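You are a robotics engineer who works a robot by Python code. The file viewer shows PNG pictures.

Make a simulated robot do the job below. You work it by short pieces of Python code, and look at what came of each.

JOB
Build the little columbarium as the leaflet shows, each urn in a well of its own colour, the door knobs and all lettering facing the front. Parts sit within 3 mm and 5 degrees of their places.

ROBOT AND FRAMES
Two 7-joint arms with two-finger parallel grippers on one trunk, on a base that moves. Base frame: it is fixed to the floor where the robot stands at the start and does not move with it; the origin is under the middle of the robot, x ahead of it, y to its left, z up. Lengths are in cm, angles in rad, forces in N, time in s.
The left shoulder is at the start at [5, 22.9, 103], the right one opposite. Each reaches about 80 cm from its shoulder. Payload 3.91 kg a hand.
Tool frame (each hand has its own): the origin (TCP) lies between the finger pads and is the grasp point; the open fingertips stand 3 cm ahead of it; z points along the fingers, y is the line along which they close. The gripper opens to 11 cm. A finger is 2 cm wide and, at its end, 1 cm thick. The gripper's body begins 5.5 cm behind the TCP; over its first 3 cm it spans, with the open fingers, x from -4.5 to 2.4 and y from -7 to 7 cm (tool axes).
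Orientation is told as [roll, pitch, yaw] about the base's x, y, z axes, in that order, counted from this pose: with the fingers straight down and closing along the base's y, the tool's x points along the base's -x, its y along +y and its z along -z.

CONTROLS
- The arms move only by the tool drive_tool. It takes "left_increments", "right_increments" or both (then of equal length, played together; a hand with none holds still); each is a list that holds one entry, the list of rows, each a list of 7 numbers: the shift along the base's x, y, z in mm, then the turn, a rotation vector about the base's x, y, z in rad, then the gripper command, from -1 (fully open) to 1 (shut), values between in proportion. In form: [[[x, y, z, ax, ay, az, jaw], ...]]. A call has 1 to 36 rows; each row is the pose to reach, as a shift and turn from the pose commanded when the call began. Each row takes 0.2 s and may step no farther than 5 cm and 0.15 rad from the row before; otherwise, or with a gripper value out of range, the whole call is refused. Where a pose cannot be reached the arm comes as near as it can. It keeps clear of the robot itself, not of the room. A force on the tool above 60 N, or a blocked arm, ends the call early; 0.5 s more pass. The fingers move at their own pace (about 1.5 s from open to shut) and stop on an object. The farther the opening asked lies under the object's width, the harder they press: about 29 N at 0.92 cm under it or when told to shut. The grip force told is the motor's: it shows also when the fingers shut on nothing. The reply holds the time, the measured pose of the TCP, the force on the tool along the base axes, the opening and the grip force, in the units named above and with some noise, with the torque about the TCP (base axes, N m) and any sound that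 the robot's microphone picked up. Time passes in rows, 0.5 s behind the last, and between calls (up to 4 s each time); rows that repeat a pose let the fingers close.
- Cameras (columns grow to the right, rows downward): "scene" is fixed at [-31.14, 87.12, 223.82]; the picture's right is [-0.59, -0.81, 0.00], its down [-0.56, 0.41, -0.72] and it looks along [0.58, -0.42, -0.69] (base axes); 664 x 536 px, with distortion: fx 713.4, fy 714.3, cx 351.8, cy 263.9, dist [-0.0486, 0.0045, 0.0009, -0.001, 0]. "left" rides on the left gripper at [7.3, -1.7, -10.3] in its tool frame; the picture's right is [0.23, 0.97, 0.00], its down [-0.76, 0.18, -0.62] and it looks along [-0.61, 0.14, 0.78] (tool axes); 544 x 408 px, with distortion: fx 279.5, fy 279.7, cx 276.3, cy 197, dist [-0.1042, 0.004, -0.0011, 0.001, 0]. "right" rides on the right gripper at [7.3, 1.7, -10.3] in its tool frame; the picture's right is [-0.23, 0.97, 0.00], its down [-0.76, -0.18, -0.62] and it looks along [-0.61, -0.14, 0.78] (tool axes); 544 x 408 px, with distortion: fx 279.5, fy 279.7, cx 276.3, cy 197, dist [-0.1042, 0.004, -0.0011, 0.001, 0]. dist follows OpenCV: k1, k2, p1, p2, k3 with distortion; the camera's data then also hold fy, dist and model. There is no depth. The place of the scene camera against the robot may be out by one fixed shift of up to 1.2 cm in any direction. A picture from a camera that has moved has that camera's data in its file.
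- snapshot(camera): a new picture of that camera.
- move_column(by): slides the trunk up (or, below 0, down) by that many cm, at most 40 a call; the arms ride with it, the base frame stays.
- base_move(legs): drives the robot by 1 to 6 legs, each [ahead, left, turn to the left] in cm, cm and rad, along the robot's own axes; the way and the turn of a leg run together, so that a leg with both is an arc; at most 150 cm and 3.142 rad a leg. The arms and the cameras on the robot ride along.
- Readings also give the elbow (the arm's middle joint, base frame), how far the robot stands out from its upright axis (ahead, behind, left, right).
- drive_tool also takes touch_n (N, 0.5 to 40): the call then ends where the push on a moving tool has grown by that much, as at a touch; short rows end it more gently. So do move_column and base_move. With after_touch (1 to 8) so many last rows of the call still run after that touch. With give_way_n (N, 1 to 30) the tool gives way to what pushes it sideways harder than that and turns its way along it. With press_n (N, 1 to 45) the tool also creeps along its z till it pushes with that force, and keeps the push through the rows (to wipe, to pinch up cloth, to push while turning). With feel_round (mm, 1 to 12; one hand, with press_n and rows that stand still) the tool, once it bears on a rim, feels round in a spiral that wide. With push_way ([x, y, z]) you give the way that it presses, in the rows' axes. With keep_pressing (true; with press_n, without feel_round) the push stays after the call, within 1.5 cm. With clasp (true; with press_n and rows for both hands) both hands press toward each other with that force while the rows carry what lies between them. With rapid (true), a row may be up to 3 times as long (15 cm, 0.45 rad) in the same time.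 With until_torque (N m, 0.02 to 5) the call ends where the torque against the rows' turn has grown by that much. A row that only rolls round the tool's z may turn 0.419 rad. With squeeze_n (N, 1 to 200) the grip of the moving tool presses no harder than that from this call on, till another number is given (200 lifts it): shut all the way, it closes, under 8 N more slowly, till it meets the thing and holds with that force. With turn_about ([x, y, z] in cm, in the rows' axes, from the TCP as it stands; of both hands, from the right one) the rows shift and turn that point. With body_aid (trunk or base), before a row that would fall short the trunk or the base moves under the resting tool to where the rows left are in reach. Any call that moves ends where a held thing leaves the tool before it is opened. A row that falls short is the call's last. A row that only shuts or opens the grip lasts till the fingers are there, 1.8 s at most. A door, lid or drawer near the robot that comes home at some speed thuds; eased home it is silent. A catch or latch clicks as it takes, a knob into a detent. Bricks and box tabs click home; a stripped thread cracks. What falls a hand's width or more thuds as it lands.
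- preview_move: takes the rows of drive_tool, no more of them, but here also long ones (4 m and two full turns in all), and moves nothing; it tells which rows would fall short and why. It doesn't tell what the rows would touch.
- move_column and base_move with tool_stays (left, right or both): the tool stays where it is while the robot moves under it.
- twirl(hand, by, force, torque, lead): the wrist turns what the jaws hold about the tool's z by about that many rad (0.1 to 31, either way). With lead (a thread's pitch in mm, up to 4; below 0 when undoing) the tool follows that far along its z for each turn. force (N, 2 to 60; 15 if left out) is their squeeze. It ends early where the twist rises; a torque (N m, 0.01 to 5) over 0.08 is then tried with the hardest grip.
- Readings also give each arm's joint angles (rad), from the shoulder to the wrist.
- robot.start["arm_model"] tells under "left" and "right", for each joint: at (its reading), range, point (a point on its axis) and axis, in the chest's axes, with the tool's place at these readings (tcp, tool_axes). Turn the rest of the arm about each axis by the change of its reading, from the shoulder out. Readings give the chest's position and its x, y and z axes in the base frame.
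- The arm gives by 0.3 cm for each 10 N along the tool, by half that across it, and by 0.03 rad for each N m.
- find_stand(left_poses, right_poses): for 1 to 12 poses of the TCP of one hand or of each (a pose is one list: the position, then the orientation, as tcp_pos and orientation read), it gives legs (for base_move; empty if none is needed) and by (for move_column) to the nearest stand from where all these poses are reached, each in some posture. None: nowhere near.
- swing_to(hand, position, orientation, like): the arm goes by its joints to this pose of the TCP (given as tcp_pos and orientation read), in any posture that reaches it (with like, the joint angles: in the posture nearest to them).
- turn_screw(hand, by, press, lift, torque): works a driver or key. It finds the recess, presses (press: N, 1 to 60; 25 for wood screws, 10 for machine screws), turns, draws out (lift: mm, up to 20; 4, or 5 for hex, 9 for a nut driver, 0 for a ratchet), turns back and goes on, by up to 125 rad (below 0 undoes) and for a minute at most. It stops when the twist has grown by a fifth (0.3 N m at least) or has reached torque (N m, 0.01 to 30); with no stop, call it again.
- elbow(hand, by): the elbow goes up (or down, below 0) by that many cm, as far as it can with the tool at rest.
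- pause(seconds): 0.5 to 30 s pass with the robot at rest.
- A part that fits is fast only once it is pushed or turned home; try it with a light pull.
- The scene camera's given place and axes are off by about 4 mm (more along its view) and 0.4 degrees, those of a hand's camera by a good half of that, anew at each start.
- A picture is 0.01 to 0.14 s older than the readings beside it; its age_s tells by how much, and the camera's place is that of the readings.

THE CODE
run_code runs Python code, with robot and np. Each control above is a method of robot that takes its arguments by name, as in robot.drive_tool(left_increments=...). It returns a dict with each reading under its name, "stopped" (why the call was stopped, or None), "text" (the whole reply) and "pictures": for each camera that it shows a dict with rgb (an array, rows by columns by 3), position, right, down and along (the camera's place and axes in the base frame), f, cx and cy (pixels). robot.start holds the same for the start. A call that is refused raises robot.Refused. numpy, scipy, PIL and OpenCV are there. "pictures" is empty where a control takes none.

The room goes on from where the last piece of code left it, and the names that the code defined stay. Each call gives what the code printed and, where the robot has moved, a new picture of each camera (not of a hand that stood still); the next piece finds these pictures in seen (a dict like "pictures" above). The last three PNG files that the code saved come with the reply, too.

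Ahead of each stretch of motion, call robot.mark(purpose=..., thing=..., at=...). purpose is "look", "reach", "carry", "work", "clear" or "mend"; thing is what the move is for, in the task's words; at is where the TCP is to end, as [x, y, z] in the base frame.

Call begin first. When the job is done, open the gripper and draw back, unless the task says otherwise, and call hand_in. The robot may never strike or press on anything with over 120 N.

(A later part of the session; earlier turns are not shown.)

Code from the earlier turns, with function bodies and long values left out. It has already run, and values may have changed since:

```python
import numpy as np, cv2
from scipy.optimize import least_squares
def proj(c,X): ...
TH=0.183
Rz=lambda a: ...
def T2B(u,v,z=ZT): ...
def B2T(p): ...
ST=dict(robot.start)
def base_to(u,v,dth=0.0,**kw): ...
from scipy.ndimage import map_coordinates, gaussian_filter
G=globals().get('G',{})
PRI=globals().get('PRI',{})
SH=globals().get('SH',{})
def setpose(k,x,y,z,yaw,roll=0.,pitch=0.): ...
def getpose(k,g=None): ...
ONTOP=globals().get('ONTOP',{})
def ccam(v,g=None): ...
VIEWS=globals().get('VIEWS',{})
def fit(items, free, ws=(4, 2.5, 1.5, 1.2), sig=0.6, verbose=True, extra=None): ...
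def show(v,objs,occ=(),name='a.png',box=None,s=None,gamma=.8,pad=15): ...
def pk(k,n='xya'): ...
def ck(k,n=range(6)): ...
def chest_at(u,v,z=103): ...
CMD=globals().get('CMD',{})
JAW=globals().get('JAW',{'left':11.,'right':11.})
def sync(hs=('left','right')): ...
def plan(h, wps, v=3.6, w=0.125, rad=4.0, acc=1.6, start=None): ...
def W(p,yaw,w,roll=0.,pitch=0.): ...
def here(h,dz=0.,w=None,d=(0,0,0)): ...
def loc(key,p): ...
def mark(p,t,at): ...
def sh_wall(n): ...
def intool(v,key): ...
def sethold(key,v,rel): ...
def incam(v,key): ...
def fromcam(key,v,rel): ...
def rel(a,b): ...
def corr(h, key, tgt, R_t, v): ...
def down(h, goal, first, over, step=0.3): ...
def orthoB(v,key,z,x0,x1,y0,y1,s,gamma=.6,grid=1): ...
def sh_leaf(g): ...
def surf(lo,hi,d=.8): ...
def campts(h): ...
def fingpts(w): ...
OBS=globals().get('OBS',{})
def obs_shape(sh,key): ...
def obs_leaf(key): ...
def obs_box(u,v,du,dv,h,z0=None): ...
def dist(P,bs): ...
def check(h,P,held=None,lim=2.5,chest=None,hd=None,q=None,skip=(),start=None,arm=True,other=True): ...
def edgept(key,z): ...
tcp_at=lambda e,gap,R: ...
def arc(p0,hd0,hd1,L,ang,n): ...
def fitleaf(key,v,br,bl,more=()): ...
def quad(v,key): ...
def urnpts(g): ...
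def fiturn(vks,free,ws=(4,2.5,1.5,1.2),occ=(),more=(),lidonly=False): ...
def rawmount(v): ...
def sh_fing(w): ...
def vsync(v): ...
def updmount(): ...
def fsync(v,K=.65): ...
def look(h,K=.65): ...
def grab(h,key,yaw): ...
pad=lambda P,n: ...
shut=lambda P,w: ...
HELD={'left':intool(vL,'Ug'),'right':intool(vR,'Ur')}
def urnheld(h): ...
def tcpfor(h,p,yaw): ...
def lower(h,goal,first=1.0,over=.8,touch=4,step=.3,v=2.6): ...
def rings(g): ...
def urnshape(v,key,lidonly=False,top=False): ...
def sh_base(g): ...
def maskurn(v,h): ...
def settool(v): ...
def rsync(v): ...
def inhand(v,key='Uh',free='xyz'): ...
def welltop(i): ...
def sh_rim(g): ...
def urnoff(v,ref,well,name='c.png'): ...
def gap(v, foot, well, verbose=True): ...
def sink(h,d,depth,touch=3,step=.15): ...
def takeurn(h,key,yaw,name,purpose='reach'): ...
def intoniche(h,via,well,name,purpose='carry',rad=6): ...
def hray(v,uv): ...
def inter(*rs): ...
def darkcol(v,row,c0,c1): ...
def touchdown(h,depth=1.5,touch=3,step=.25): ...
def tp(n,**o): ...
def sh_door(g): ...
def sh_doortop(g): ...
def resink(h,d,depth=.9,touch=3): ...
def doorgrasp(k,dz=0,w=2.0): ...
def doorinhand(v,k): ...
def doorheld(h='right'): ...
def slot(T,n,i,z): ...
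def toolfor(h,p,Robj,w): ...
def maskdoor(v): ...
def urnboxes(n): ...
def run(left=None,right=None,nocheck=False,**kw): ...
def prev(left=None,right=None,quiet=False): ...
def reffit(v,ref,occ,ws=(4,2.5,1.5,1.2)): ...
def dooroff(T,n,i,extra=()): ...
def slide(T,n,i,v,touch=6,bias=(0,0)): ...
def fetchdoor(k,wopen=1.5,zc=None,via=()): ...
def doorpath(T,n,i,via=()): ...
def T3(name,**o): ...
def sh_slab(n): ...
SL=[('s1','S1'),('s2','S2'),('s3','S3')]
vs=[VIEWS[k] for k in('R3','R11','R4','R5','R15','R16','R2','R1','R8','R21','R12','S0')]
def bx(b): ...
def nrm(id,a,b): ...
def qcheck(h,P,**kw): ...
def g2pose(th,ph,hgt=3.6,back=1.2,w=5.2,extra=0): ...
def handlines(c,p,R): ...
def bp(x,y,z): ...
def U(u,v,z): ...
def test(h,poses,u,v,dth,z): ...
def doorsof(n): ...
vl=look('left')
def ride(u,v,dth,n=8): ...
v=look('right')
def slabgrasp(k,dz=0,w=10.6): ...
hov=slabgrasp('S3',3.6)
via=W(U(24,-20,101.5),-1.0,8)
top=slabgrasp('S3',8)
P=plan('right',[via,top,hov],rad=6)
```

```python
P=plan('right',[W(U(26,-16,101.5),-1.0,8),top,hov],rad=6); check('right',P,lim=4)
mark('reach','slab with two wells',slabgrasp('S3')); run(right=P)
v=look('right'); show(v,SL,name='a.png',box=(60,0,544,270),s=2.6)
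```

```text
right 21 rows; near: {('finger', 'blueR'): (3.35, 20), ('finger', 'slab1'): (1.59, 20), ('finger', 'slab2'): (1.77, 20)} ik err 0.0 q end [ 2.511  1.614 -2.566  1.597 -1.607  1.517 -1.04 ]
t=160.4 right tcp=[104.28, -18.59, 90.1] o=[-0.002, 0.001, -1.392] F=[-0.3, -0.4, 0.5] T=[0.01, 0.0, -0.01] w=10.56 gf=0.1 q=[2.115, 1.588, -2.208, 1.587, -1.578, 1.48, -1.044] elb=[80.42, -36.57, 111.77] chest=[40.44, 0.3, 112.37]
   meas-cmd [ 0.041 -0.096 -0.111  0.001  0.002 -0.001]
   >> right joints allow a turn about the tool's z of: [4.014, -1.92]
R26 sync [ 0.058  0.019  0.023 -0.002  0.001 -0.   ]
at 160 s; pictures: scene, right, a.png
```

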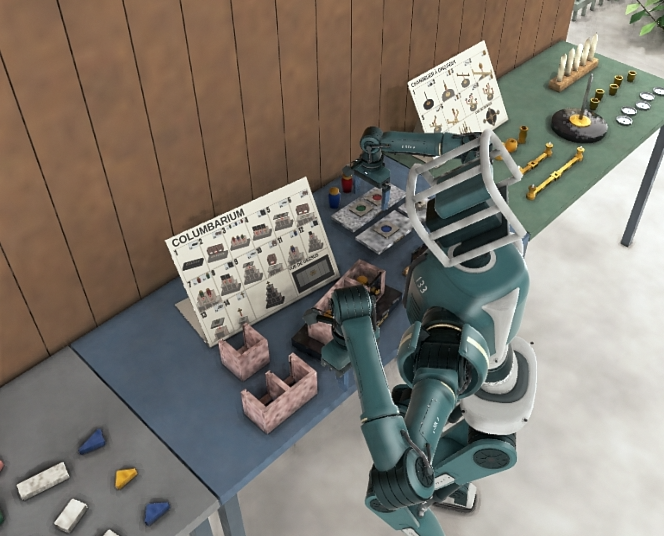

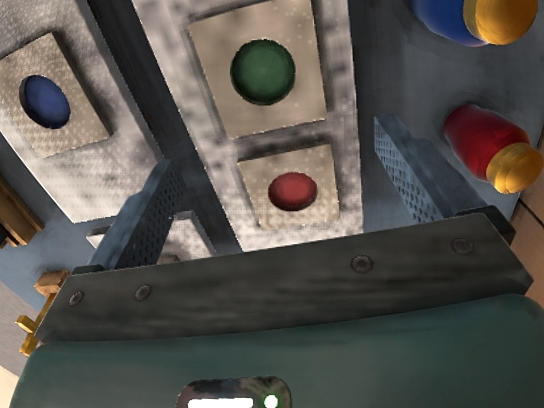

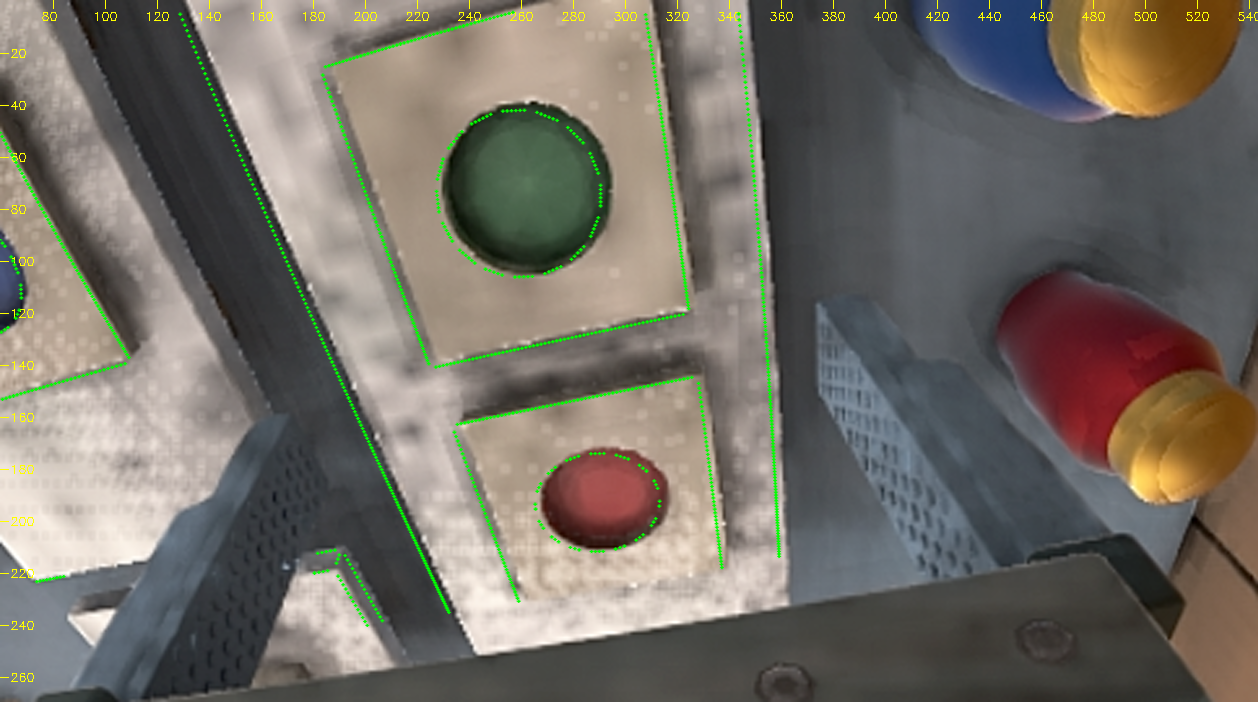

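```python
G['S3.x']+=.15; G['S3.y']+=.12
fit([(v,[('s3','S3')])],pk('S3'),ws=(5,3,2))
for x in vs:
    if x['id'][0]=='R':
        for i in range(6):
            k=f"{x['id']}.{i}"; PRI.setdefault(k,(G[k],.08 if i<3 else .001))
fit([(x,SL) for x in vs+[v]],pk('S1')+pk('S2')+pk('S3')+['slz','sf','sb','sov','st']+sum([ck(x['id']) for x in vs+[v] if x['id'][0]=='R'],[]),ws=(3,2,1.5,1.2))
for k in('S1','S2','S3'): print(k,B2T(getpose(k)[0]),G[k+'.a'])
for k,p in(('Ur2',(53.9,-37.2)),('Ub2',(51.2,-28.7))):
    setpose(k,*T2B(*p)[:2],0,0); ONTOP[k]=ONTOP['Ug2']
show(v,SL+[urnshape(v,'Ur2'),urnshape(v,'Ub2')],name='a.png',box=(0,0,544,270),s=2.4)
```

```text
R26/S3 n=519 med=0.42
slz=2.733(0.036) sf=4.995(0.010) sb=4.403(0.011) sov=1.289(0.011) st=0.937(0.012)
R3/S1 n=149 med=0.21 | R3/S2 n=335 med=0.24 | R3/S3 n=225 med=0.21 | R11/S1 n=55 med=0.21 | R11/S2 n=169 med=0.22 | R11/S3 n=70 med=0.25 | R4/S1 n=145 med=0.17 | R4/S2 n=151 med=0.35 | R4/S3 n=81 med=0.39 | R5/S1 n=100 med=0.21 | R5/S2 n=65 med=0.26 | R15/S2 n=82 med=0.21 | R15/S3 n=47 med=0.19 | R16/S2 n=62 med=0.25 | R2/S1 n=40 med=0.32 | R2/S2 n=164 med=0.19 | R1/S1 n=9 med=0.44 | R1/S2 n=90 med=0.23 | R8/S2 n=152 med=0.17 | R8/S3 n=129 med=0.21 | R21/S2 n=167 med=0.22 | R12/S1 n=21 med=0.17 | R12/S2 n=182 med=0.22 | S0/S1 n=69 med=0.18 | S0/S2 n=106 med=0.14 | S0/S3 n=149 med=0.16 | R26/S1 n=27 med=0.25 | R26/S2 n=161 med=0.36 | R26/S3 n=508 med=0.33
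S1 [ 29.153 -43.468  84.737] 0.18462261431631155
S2 [ 29.165 -28.253  84.737] 0.1831893591265463
S3 [ 41.205 -33.768  84.737] 0.1815736528927744
at 160 s; pictures: a.png
```

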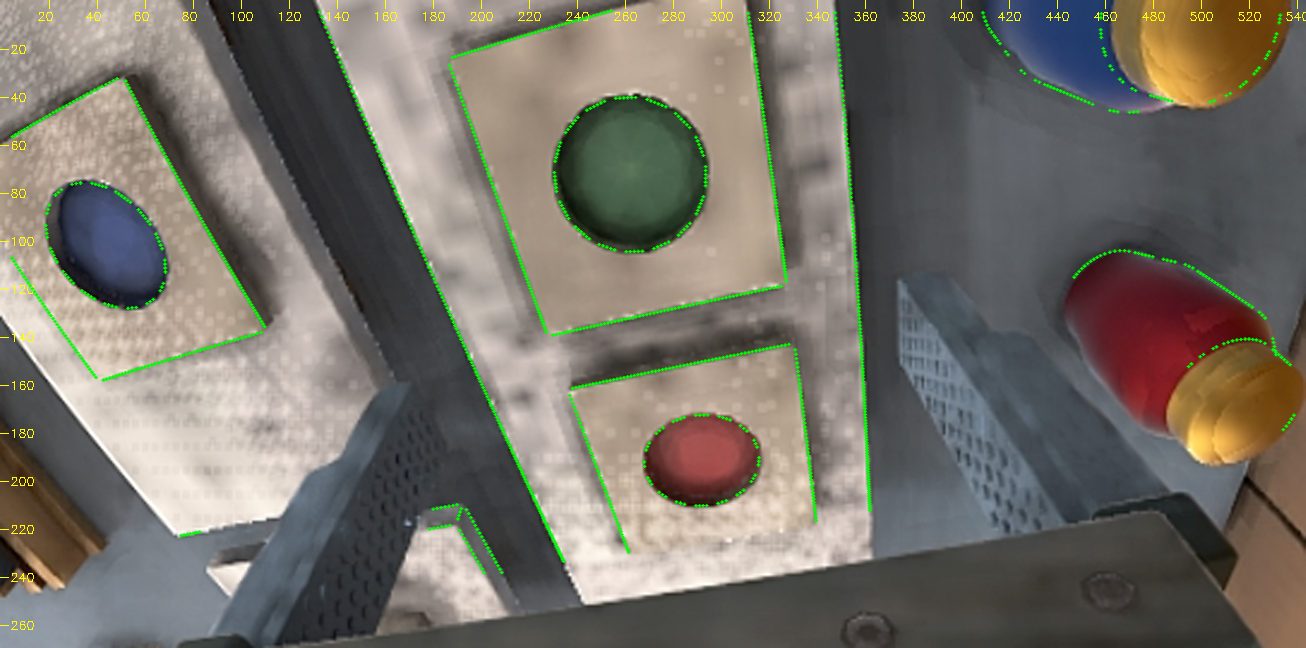

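```python
print(rsync(v))
try:
    fiturn([(v,'Ur2')],pk('Ur2','xy')); fiturn([(v,'Ub2')],pk('Ub2','xy'))
except Exception as e: print('urnfit',e)
print(B2T(getpose('Ur2')[0]),B2T(getpose('Ub2')[0]))
OBS['slab1']=obs_shape('s3','S3'); OBS['slab2']=obs_shape('s2','S2'); OBS['roof']=obs_shape('s1','S1')
g=slabgrasp('S3',0,10.5); P=plan('right',[slabgrasp('S3',2.4,10.5),g],v=1.6,rad=1); check('right',P)
mark('reach','slab with two wells',g); run(right=shut(P,0),squeeze_n=200)
v=look('right'); show(v,SL,name='a.png',box=(0,0,544,270),s=2.4)
```

```text
[ 0.052 -0.03   0.    -0.    -0.     0.   ]
Ur2.x=117.949(0.036) Ur2.y=-19.555(0.022)
R26/Ur2 n=44 med=0.42
Ub2.x=113.885(0.015) Ub2.y=-11.610(0.013)
R26/Ub2 n=59 med=0.22
[ 53.963 -37.298  82.004] [ 51.412 -28.746  82.004]
right 4 rows; near: {('finger', 'slab1'): (0.55, 2), ('finger', 'slab2'): (1.04, 3), ('finger', 'table'): (1.43, 3)} ik err 0.0 q end [ 2.052  1.564 -2.272  1.565 -1.566  1.351 -1.045]
t=162.6 right tcp=[104.24, -18.56, 86.4] o=[0.001, -0.002, -1.384] F=[0.0, 1.0, 0.5] T=[-0.18, 0.12, 0.01] w=9.43 gf=28.9 q=[2.028, 1.56, -2.251, 1.567, -1.567, 1.347, -1.047] elb=[80.7, -36.04, 111.82] chest=[40.43, 0.3, 112.37]
   meas-cmd [-0.23  -0.101 -0.106 -0.002 -0.001  0.005]
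   >> right joints allow a turn about the tool's z of: [4.014, -1.92]
R27 sync [-0.112  0.074  0.042  0.001 -0.002  0.006]
at 163 s; pictures: scene, right, a.png
```

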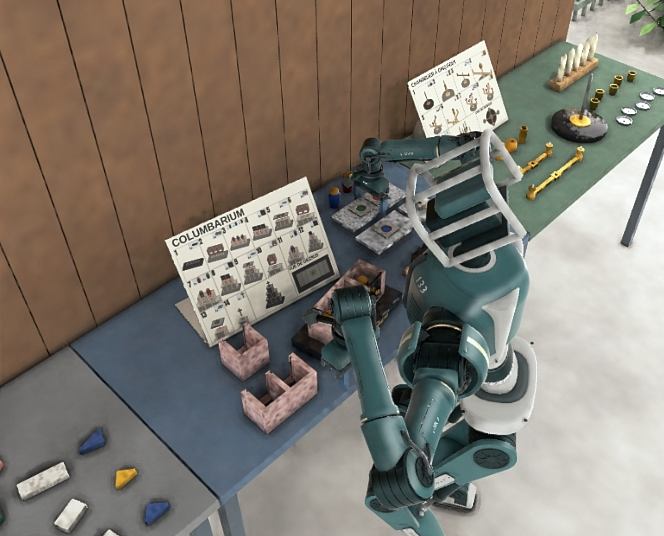

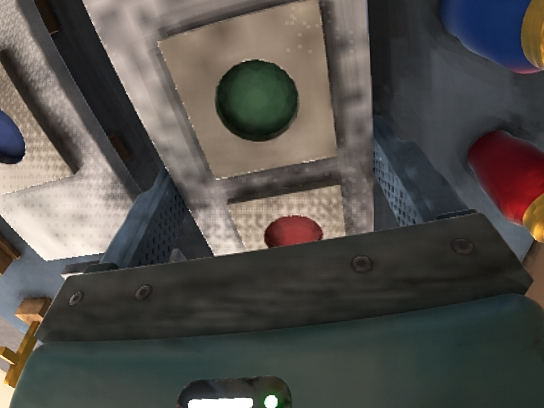

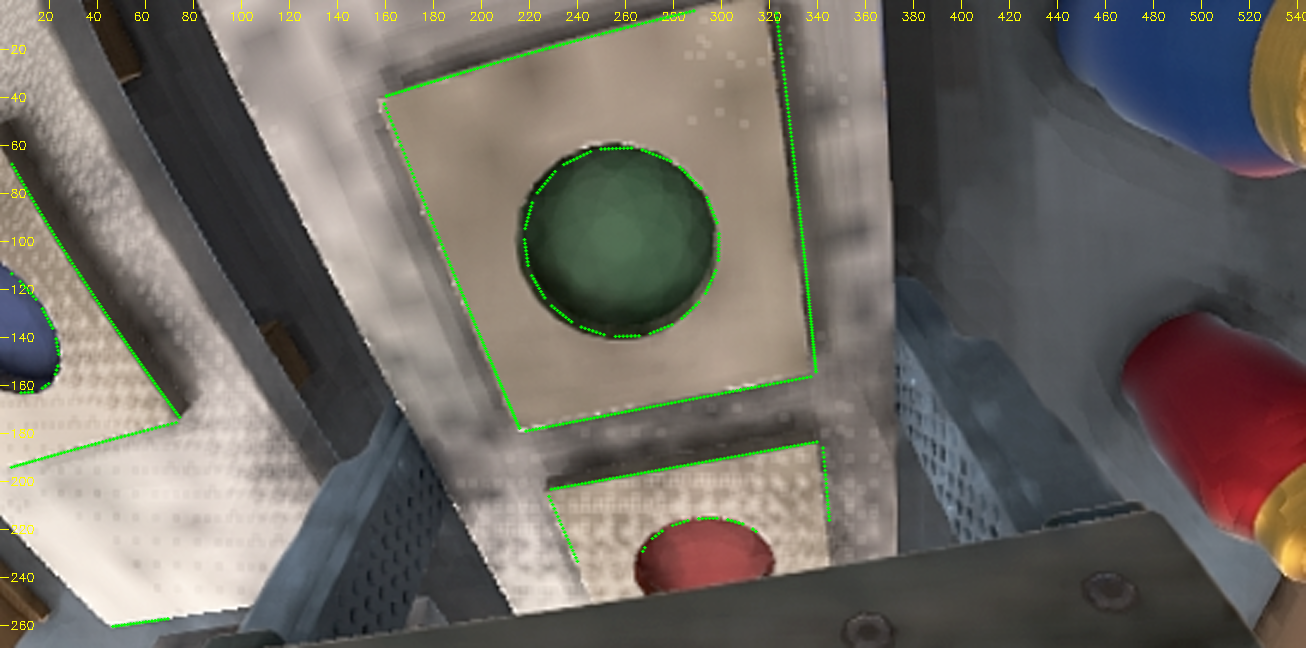

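```python
def subdiv(E,L=2.5):
    out=[]
    for a,b in E:
        a=np.array(a,float);b=np.array(b,float); n=max(1,int(np.ceil(np.linalg.norm(b-a)/L)))
        out+=[(tuple(a+(b-a)*i/n),tuple(a+(b-a)*(i+1)/n)) for i in range(n)]
    return out
def fine(f,L=4.5): 
    def g(G_):
        E,B=f(G_); return subdiv(E,L),B
    return g
def sh_slabf(n):
    f=sh_slab(n)
    def g(G_):
        E,B=f(G_); out=[]
        for a,b in E:
            a=np.array(a,float);b=np.array(b,float); k=2*n+1 if abs(b[1]-a[1])>7 else 1
            out+=[(tuple(a+(b-a)*i/k),tuple(a+(b-a)*(i+1)/k)) for i in range(k)]
        return out,B
    return g
for n in(1,2,3): SH[f's{n}']=sh_slabf(n)
setpose('Sh',*getpose('S3')[0],G['S3.a'])
fit([(v,[('s2','S2')],[('s3','Sh')])],ck(v['id']),ws=(3,2,1.3)); print(rsync(v))
fit([(v,[('s3','Sh')])],pk('Sh','xyzarp'),ws=(4,3,2,1.3))
HELD['right']=intool(v,'Sh'); print(HELD['right'][0],rel('Sh','S3'))
show(v,[('s3','Sh'),('s2','S2')],name='a.png',box=(0,0,544,270),s=2.4)
def slabheld(n,h='right'):
    Wd=n*G['pitch']/2+G['sov']; X=np.r_[surf((-5,-Wd,0),(4.4,Wd,1.5),.8),surf((-2.8,-Wd+2,-.8),(2.8,Wd-2,0),.8)]; return X@HELD[h][1].T+HELD[h][0]
RT1=getpose('T1')[1]
tS3=loc('T1',(.244,0,G['wh'])); print(tS3, bp(0,0,0))
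hov=toolfor('right',tS3+np.array([0,0,1.6]),RT1,0); top=hov.copy(); top[2]+=2.2
P1=plan('right',[here('right',dz=5,w=0),W(U(24,-25,top[2]),-1.32,0),top],rad=5,v=3.2); P2=plan('right',[hov],start=P1[-1],v=1.6); PR=np.r_[P1,P2]
check('right',PR,held=slabheld(3),skip=('slab1',),lim=4)
def wallgrasp(k,dz=0,w=4.0): return W(loc(k,(.75,0,G['wh']-.5+dz)),G[k+'.a'],w)
PL=plan('left',[wallgrasp('W2',12),wallgrasp('W2',4.8)],rad=5,v=2.2); check('left',PL,lim=4); print(len(PR),len(PL))
print(prev(left=pad(PL,len(PR)),right=PR,quiet=True)['text'][:300])
```

```text
R27/S2 n=266 med=0.32
[ 0.031 -0.023 -0.011 -0.    -0.     0.001]
Sh.x=104.690(0.007) Sh.y=-18.422(0.006) Sh.z=84.743(0.014) Sh.a=0.186(0.002) Sh.r=-0.008(0.003) Sh.p=-0.005(0.004)
R27/Sh n=473 med=0.30
[-0.065  0.29   1.795] (array([-0.074, -0.003,  0.005]), array([-0.008, -0.005,  0.005]))
[72.209 13.406 93.486] [72.22  13.376  0.   ]
right 22 rows; near: {('finger', 'table'): (1.79, 0), ('held', 'table'): (2.1, 0), ('held', 'blueR'): (3.88, 0), ('held', 'slab2'): (2.52, 0), ('held', 'roof'): (2.6, 0), ('held', 'battens'): (-0.71, 0), ('held', 'w3'): (0.8, 21), ('finger', 'w3'): (1.98, 21)} ik err 0.0 q end [ 2.015  0.632 -1.898  2.238 -1.317  1.307  0.291]
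left 17 rows; near: {('finger', 'w2'): (1.79, 16)} ik err 0.0 q end [ 2.188  0.725 -2.279  2.018 -1.252  1.156  0.536]
22 17
every row is in reach
at 163 s; pictures: scene, a.png
```

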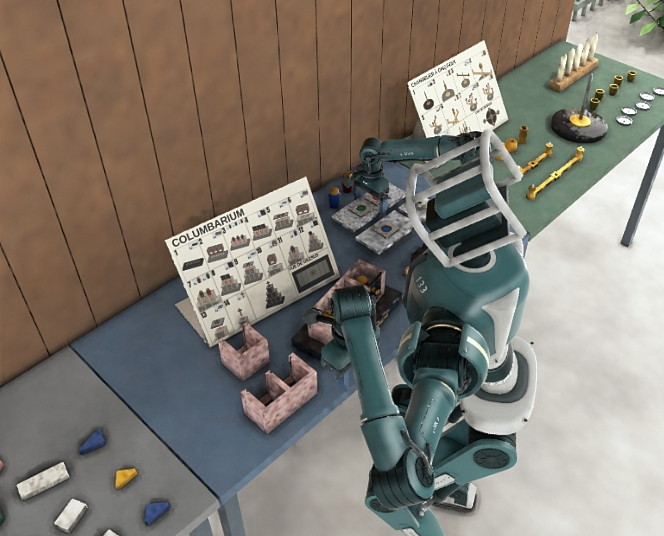

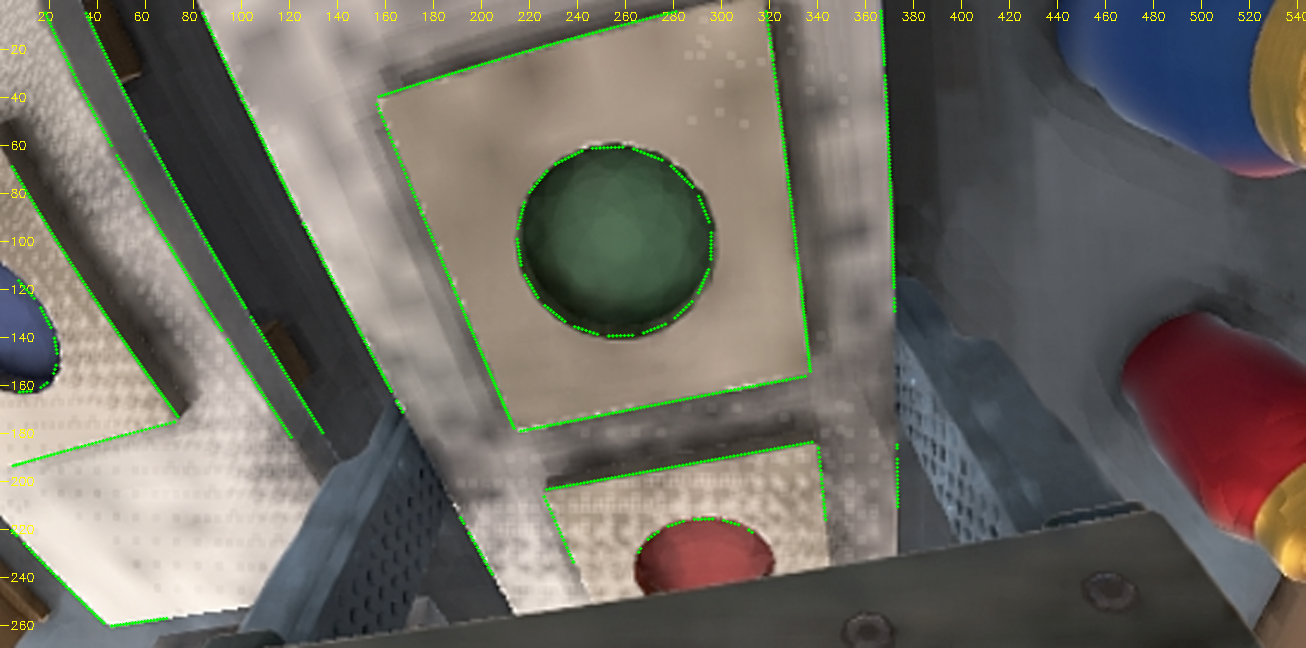

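```python
G['Sh.r']=G['Sh.p']=0.
fit([(v,[('s3','Sh')])],pk('Sh','xyza'),ws=(2,1.3)); HELD['right']=intool(v,'Sh'); print(HELD['right'][0]); V27=v
hov=toolfor('right',tS3+np.array([0,0,1.6]),RT1,0); top=hov.copy(); top[2]+=2.2
P1=plan('right',[here('right',dz=6,w=0),W(U(24,-25,top[2]),-1.32,0),top],rad=4,v=3.2); P2=plan('right',[hov],start=P1[-1],v=1.6); PR=np.r_[P1,P2]
check('right',PR,held=slabheld(3),skip=('slab1','battens'),lim=3)
mark('carry','slab with two wells',hov); run(left=pad(PL,len(PR)),right=PR)
OBS.pop('slab1')
v=look('right'); sethold('Sh',v,HELD['right']); show(v,[('s3','Sh')],name='a.png',box=(0,0,544,270),s=2.4)
```

```text
Sh.x=104.681(0.006) Sh.y=-18.414(0.005) Sh.z=84.701(0.009) Sh.a=0.184(0.001)
R27/Sh n=470 med=0.31
[-0.056  0.283  1.836]
right 22 rows; near: {('finger', 'table'): (1.79, 0), ('held', 'table'): (2.16, 0), ('held', 'slab2'): (2.55, 0), ('held', 'roof'): (2.57, 0), ('finger', 'w3'): (2.01, 21), ('held', 'w3'): (0.8, 21)} ik err 0.0 q end [ 2.018  0.625 -1.899  2.237 -1.316  1.314  0.293]
t=167.5 left tcp=[58.91, 41.3, 94.61] o=[0.003, -0.003, -2.954] F=[0.4, 0.0, 0.2] T=[0.02, -0.01, 0.0] w=4.03 gf=0.0 q=[2.108, 0.778, -2.166, 2.021, -1.302, 1.239, 0.564] elb=[31.46, 50.01, 123.12] chest=[40.39, 0.45, 112.14]
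   meas-cmd [-0.007  0.106 -0.195 -0.003  0.002  0.006]
t=167.5 right tcp=[71.91, 13.33, 96.9] o=[0.0, -0.001, -1.213] F=[0.5, 0.0, -7.5] T=[0.0, 0.02, -0.04] w=9.43 gf=28.8 q=[1.991, 0.63, -1.864, 2.232, -1.319, 1.342, 0.3] elb=[88.65, -10.96, 122.49] chest=[40.39, 0.45, 112.14]
   meas-cmd [-0.011 -0.031 -0.022  0.001  0.002 -0.005]
   >> left joints allow a turn about the tool's z of: [3.491, -2.443]
   >> right joints allow a turn about the tool's z of: [3.142, -3.316]
R28 sync [-0.006  0.093  0.053 -0.002  0.001 -0.006]
at 167 s; pictures: scene, right, left, a.png
```

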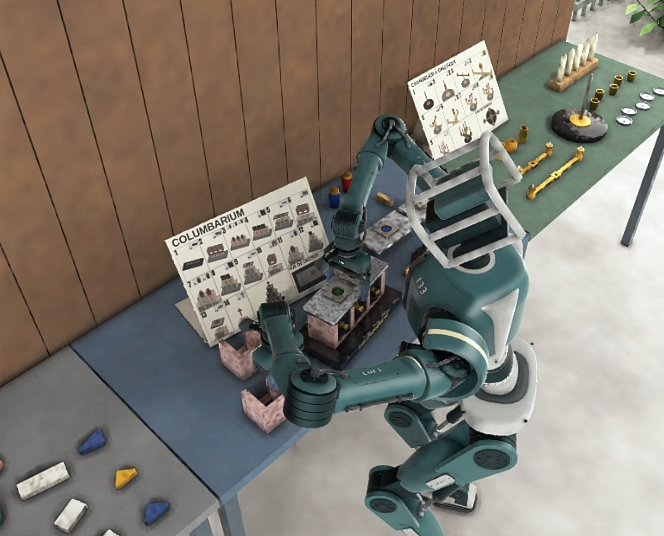

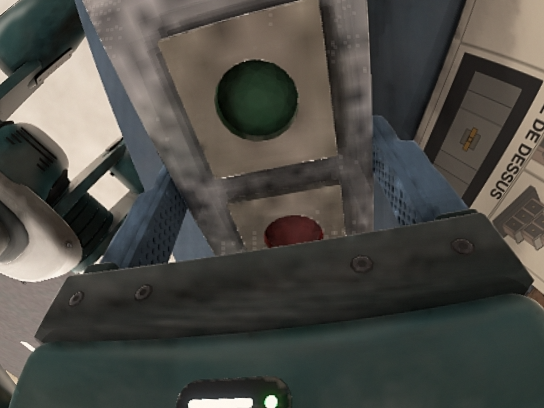

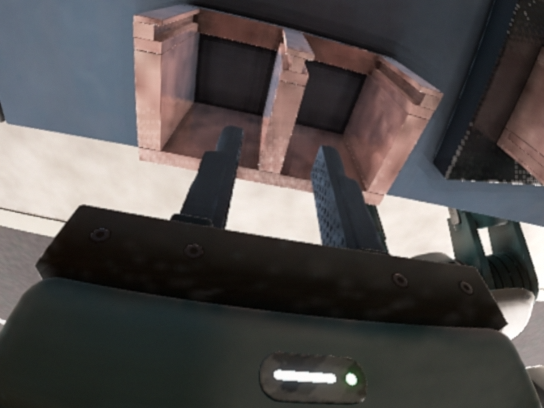

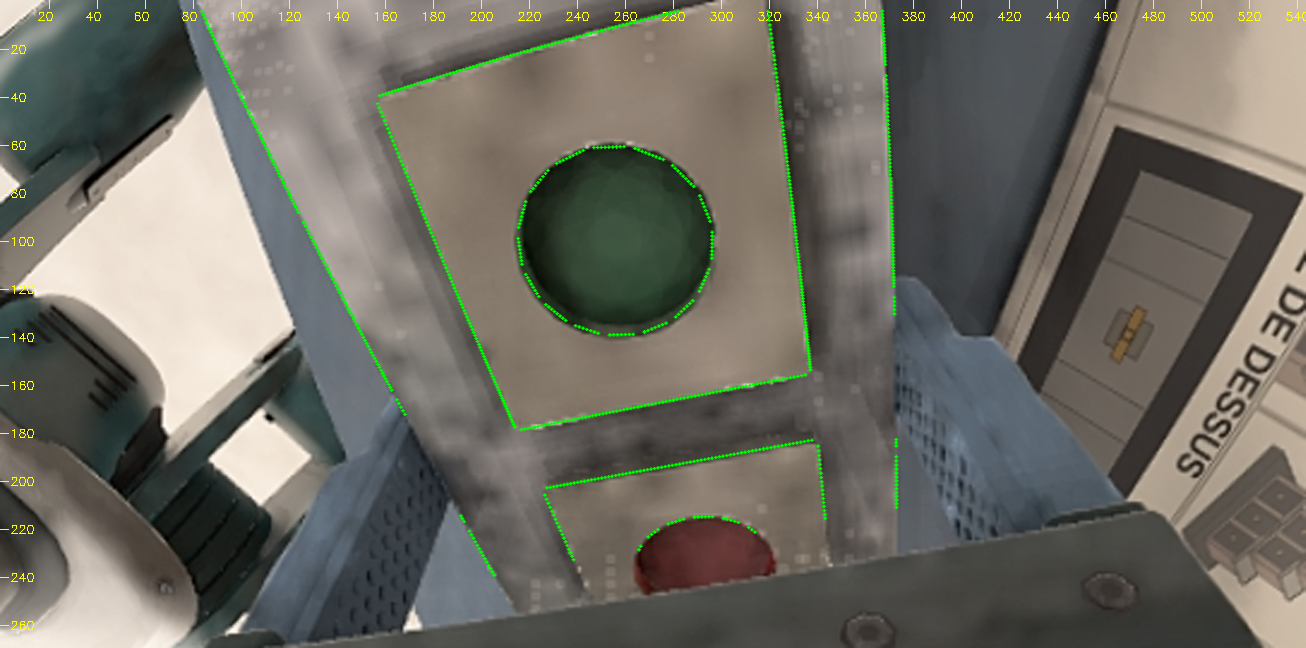

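```python
LO=T2B(27.6,-7.2,82.4); ex=T2B(33.5,34.4,82.4)-LO; ex/=np.linalg.norm(ex); ey=T2B(42.6,-9.4,108.2)-LO; ey-=ex*(ex@ey); ey/=np.linalg.norm(ey); en=np.cross(ex,ey)
def lnorm(vv):
    if 'ln' not in vv:
        g=np.log(vv['rgb'].astype(float).mean(2)+8); a=gaussian_filter(g,.9); vv['ln']=a-gaussian_filter(g,6)
    return vv['ln']
aa,bb=np.meshgrid(np.arange(.8,16,.1),np.arange(.8,14,.1)); LA=np.c_[aa.ravel(),bb.ravel()]
LPL=np.zeros(3)
def LX(pl): return LO+np.outer(LA[:,0],ex)+np.outer(LA[:,1],ey)+np.outer(pl[0]+pl[1]*(LA[:,0]-7)+pl[2]*(LA[:,1]-5),en)
def lvis(vv,X,poly=None):
    uv=proj(ccam(vv),X); ok=(uv[:,0]>8)&(uv[:,0]<536)&(uv[:,1]>6)&(uv[:,1]<200)
    w=vv.get('st',{}).get('w',None)
    if poly is not None:
        m=np.zeros((408,544),np.uint8); cv2.fillPoly(m,[np.array(poly,np.int32)],1); m=cv2.dilate(m,np.ones((17,17),np.uint8)); iu=np.clip(uv.round().astype(int),0,[543,407]); ok&=m[iu[:,1],iu[:,0]]==0
    return ok
def lsamp(vv,X,g=None):
    uv=proj(ccam(vv,g),X); return map_coordinates(lnorm(vv),[uv[:,1],uv[:,0]],order=1)
refs=[VIEWS[k] for k in('R19','R20','R22','R23','R24')]
def resp(pl):
    X=LX(pl); S_=[lsamp(x,X) for x in refs]; out=[]
    for i in range(len(refs)):
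        for j in range(i):
            m=VM[i]&VM[j]; out.append((S_[i]-S_[j])[m])
    return np.concatenate(out)
for it in range(2):
    VM=[lvis(x,LX(LPL)) for x in refs]; s=least_squares(resp,LPL,loss='soft_l1',f_scale=.05,x_scale=[.1,.01,.01],diff_step=None); LPL=s.x; print(LPL,np.std(s.fun),[m.sum() for m in VM])
def leaffit(v,poly=None,refs=refs,sp=.1,sr=.001,ids=None):
    X=LX(LPL); m0=lvis(v,X,poly); ks=[f"{v['id']}.{i}" for i in range(6)]; x0=np.array([G[k] for k in ks]); out=[]
    for r_ in refs:
        m=m0&lvis(r_,X); t=lsamp(r_,X[m])
        def f(x):
            g=dict(G); g.update(zip(ks,x0+x[:6])); return np.r_[(lsamp(v,X[m],g)-t*(1+x[6]))/.05/np.sqrt(max(m.sum(),1)/150),x[:3]/sp,x[3:6]/sr]
        s=least_squares(f,np.zeros(7),x_scale=[.1]*3+[.001]*3+[.1],diff_step=None); out.append(s.x[:6]); print(r_['id'],m.sum(),np.round(s.x[:3]@RT1,3),np.round(s.x[3:6],4),'rms',np.std(s.fun[:-6])*.05*np.sqrt(m.sum()/150))
    return np.array(out)
FPOLY=[(372,112),(385,114),(402,138),(416,138),(475,215),(372,230)]
o=leaffit(v,FPOLY)
print('slab - target',(getpose('Sh')[0]-tS3)@RT1,rel('Sh','T1')[1])
S=look('scene'); show(S,[('s3','Sh'),('w3','T1'),('base','B')],name='a.png',box=(290,250,410,370),s=9)
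```

```text
[-0.197 -0.    -0.027] 0.06803716360186009 [np.int64(15393), np.int64(5665), np.int64(12870), np.int64(3192), np.int64(13769)]
[-0.201  0.001 -0.027] 0.06799909500911748 [np.int64(15500), np.int64(5699), np.int64(12846), np.int64(3195), np.int64(13755)]
R19 9330 [-0.035 -0.026  0.023] [-0. -0. -0.] rms 0.044530599789752184
R20 3657 [-0.001 -0.04   0.052] [-0.  0. -0.] rms 0.03439680667880682
R22 8595 [-0.013 -0.041  0.031] [-0.  0. -0.] rms 0.06614250541383862
R23 3195 [-0.011 -0.032 -0.003] [-0. -0.  0.] rms 0.02648828970428707
R24 8931 [-0.018 -0.025  0.029] [-0.  0. -0.] rms 0.06857246803527982
slab - target [0.023 0.089 1.652] [ 0.001  0.002 -0.006]
at 167 s; pictures: a.png
```

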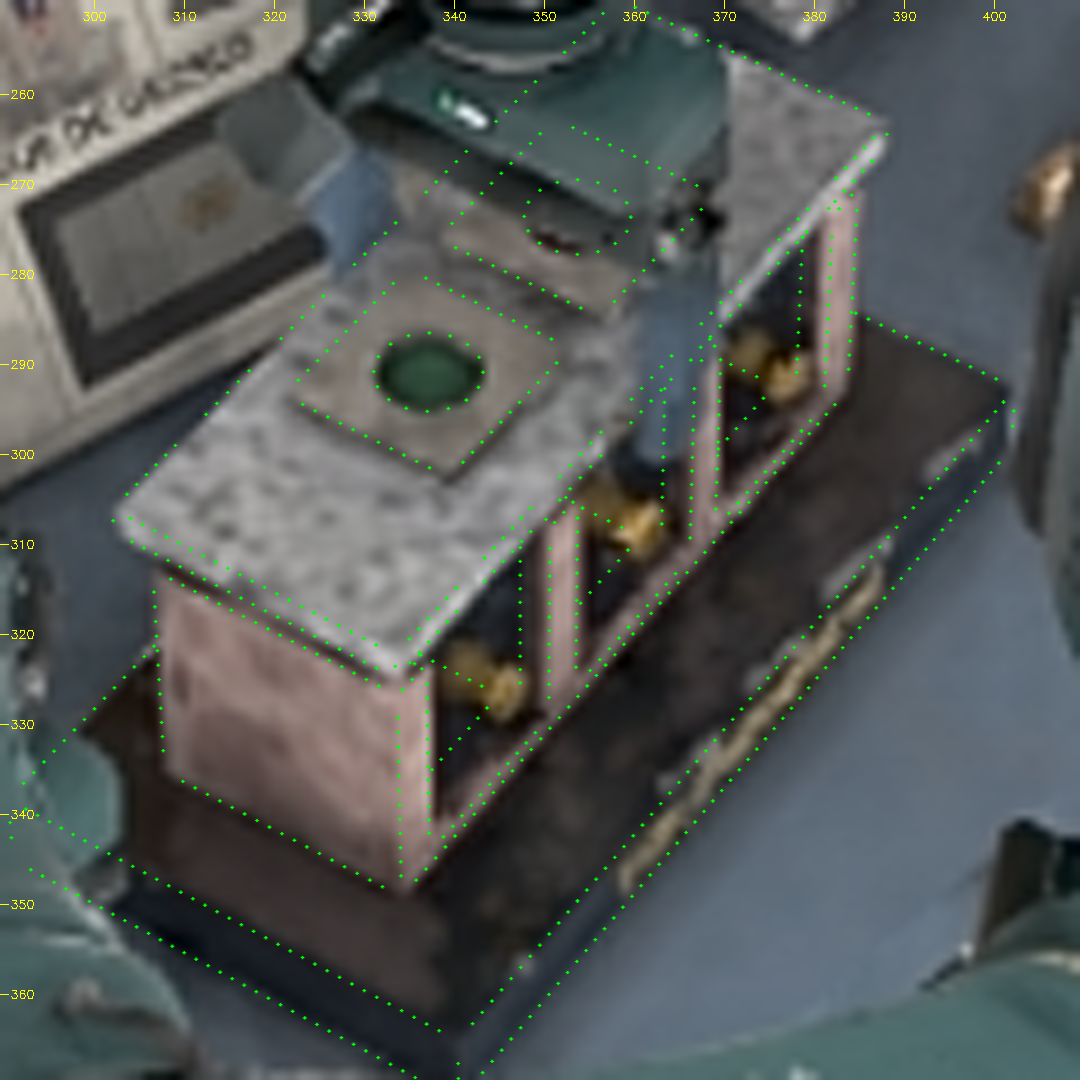

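```python
def applyfit(v,o):
    m=o.mean(0)
    for i in range(6): G[f"{v['id']}.{i}"]+=m[i]
    print('rsync',rsync(v))
applyfit(v,o); sethold('Sh',v,HELD['right']); print((getpose('Sh')[0]-tS3)@RT1)
def seat(h,key,tgt,Rt,v,touch=4,over=.6,step=.2,start=None):
    g=corr(h,key,tgt,Rt,v); h0=CMD[h][2]-g[2]; z0=ST[h+'_tcp_pos'][2]; c0=CMD[h].copy()
    s0=h0-.25 if start is None else start
    P=[g+np.r_[0,0,z,0,0,0,0] for z in np.arange(s0,-over-.01,-step)]
    r=run(**{h:P},touch_n=touch); dz=ST[h+'_tcp_pos'][2]-z0; print('now above the seat by',round(h0+dz,2))
    if r['stopped']: CMD[h]=np.r_[g[:2],c0[2]+dz,g[3:6]]
    return h0+dz
mark('carry','slab with two wells',CMD['right'][:3]-np.array([0,0,1.65]))
z=seat('right','Sh',tS3,RT1,v)
v=look('right'); o=leaffit(v,FPOLY); applyfit(v,o); sethold('Sh',v,HELD['right']); fit([(v,[('s3','Sh')])],pk('Sh','xyza'),ws=(3,2,1.3)); print('slab - target',(getpose('Sh')[0]-tS3)@RT1,rel('Sh','T1')[1])
S=look('scene'); show(S,[('s3','Sh'),('w3','T1'),('base','B')],name='a.png',box=(290,250,410,370),s=9)
```

```text
rsync [-0.01   0.005 -0.039 -0.    -0.    -0.   ]
[0.014 0.097 1.613]
t=169.6 right tcp=[71.89, 13.35, 95.58] o=[-0.003, -0.003, -1.208] F=[-2.3, -0.8, -8.7] T=[0.01, 0.07, -0.05] w=9.43 gf=29.2 q=[1.963, 0.63, -1.883, 2.239, -1.36, 1.325, 0.302] elb=[88.68, -10.69, 121.54] chest=[40.37, 0.45, 112.14]
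   meas-cmd [-0.031 -0.011  0.694 -0.002  0.004 -0.001]
STOPPED: stopped in row 8 (right hand): the force on the tool changed by as much as was asked; the commanded pose now lies on the row's line, as far along as the tool got
   >> right joints allow a turn about the tool's z of: [3.142, -3.316]
   >> stopped in row 8 (right hand): the force on the tool changed by as much as was asked; the commanded pose now lies on the row's line, as far along as the tool got
now above the seat by 0.29
R29 sync [-0.025  0.119  0.025 -0.005 -0.001 -0.001]
R19 7970 [0.071 0.075 0.083] [ 0. -0. -0.] rms 0.051156098880183444
R20 3672 [0.101 0.065 0.109] [ 0. -0. -0.] rms 0.025742358796517945
R22 7748 [0.09  0.064 0.092] [ 0.  0. -0.] rms 0.07026641571669422
R23 3195 [0.082 0.086 0.041] [ 0. -0. -0.] rms 0.02645686532480289
R24 7970 [0.089 0.077 0.092] [ 0.  0. -0.] rms 0.07298313125124796
rsync [ 0.062 -0.129  0.002 -0.001 -0.001 -0.001]
Sh.x=72.243(0.006) Sh.y=13.405(0.005) Sh.z=93.802(0.009) Sh.a=0.359(0.001)
R29/Sh n=464 med=0.29
slab - target [ 0.031 -0.013  0.316] [-0.001  0.006  0.   ]
at 170 s; pictures: scene, right, a.png
```

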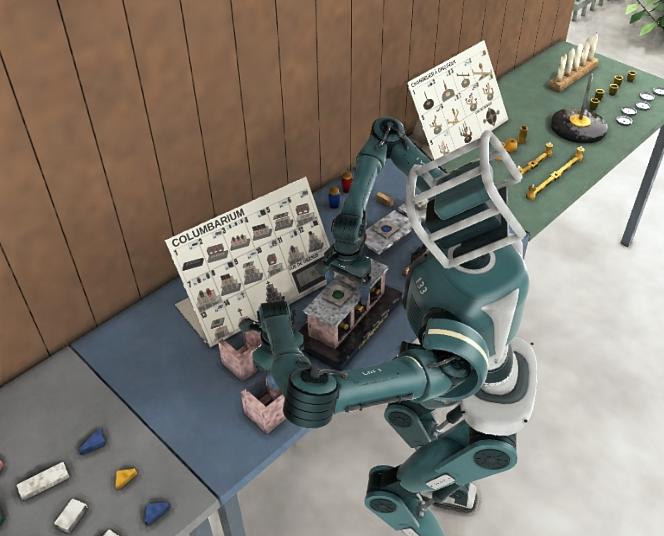

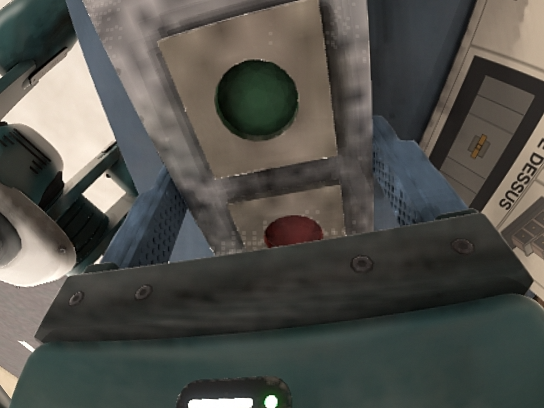

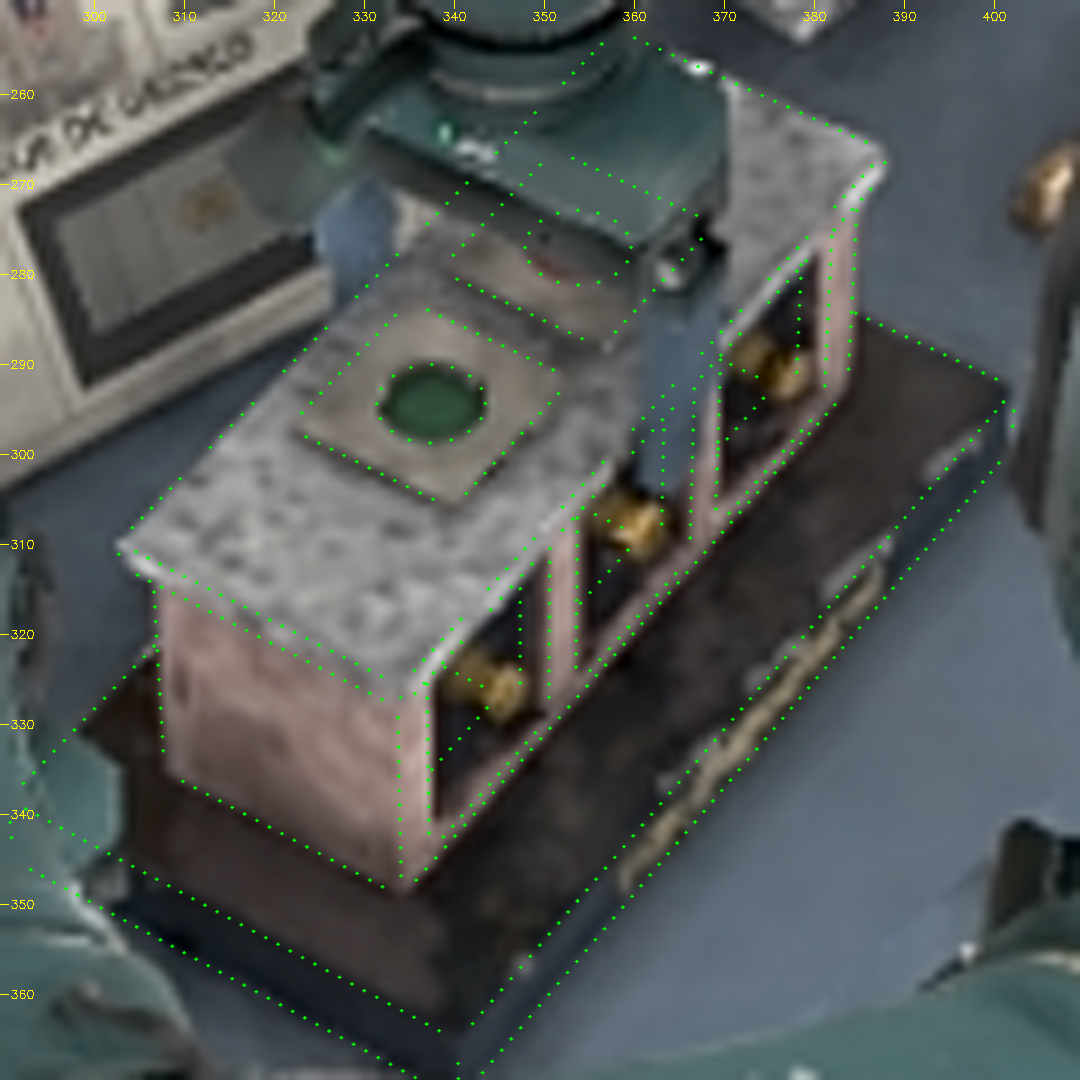

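```python
sh=RT1@np.array([-.04,0,0]); c0=CMD['right'].copy(); z0=ST['right_tcp_pos'][2]
r=run(right=[here('right',dz=-d,d=sh) for d in np.arange(.1,.91,.1)],touch_n=11); dz=ST['right_tcp_pos'][2]-z0; print(dz)
if r['stopped']: CMD['right']=c0+np.r_[sh[:2],dz,0,0,0]
v=look('right'); o=leaffit(v,FPOLY); applyfit(v,o); sethold('Sh',v,HELD['right']); fit([(v,[('s3','Sh')])],pk('Sh','xyza'),ws=(3,2,1.3)); print('slab - target',(getpose('Sh')[0]-tS3)@RT1,rel('Sh','T1')[1])
S=look('scene'); show(S,[('s3','Sh'),('w3','T1'),('base','B')],name='a.png',box=(290,250,410,370),s=9)
```

```text
t=171.9 right tcp=[71.85, 13.17, 95.21] o=[0.0, 0.0, -1.209] F=[-0.3, 0.6, -5.6] T=[-0.02, 0.08, 0.02] w=9.43 gf=29.2 q=[1.958, 0.63, -1.885, 2.246, -1.374, 1.318, 0.312] elb=[88.38, -10.72, 121.46] chest=[40.37, 0.45, 112.13]
   meas-cmd [-0.071 -0.167  0.467  0.005 -0.003  0.   ]
STOPPED: stopped in row 9 (right hand): the force on the tool changed by as much as was asked; the commanded pose now lies on the row's line, as far along as the tool got
   >> right joints allow a turn about the tool's z of: [3.142, -3.316]
   >> stopped in row 9 (right hand): the force on the tool changed by as much as was asked; the commanded pose now lies on the row's line, as far along as the tool got
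-0.37000000000000455
R30 sync [-0.045  0.022  0.077  0.005  0.004  0.001]
R19 7779 [-0.049  0.086  0.06 ] [ 0.  0. -0.] rms 0.0521141058981007
R20 3668 [-0.014  0.068  0.096] [-0.     0.    -0.001] rms 0.02343166443459677
R22 7614 [-0.022  0.065  0.078] [ 0.  0. -0.] rms 0.07068994120826728
R23 3195 [-0.025  0.077  0.045] [ 0.  0. -0.] rms 0.026774936022470306
R24 7779 [-0.033  0.09   0.064] [ 0.  0. -0.] rms 0.07325280471327333
rsync [-0.03  -0.095 -0.016  0.001  0.     0.001]
Sh.x=72.140(0.006) Sh.y=13.331(0.006) Sh.z=93.498(0.010) Sh.a=0.360(0.001)
R30/Sh n=467 med=0.32
slab - target [-0.091 -0.045  0.011] [0.003 0.    0.002]
at 172 s; pictures: scene, a.png
```

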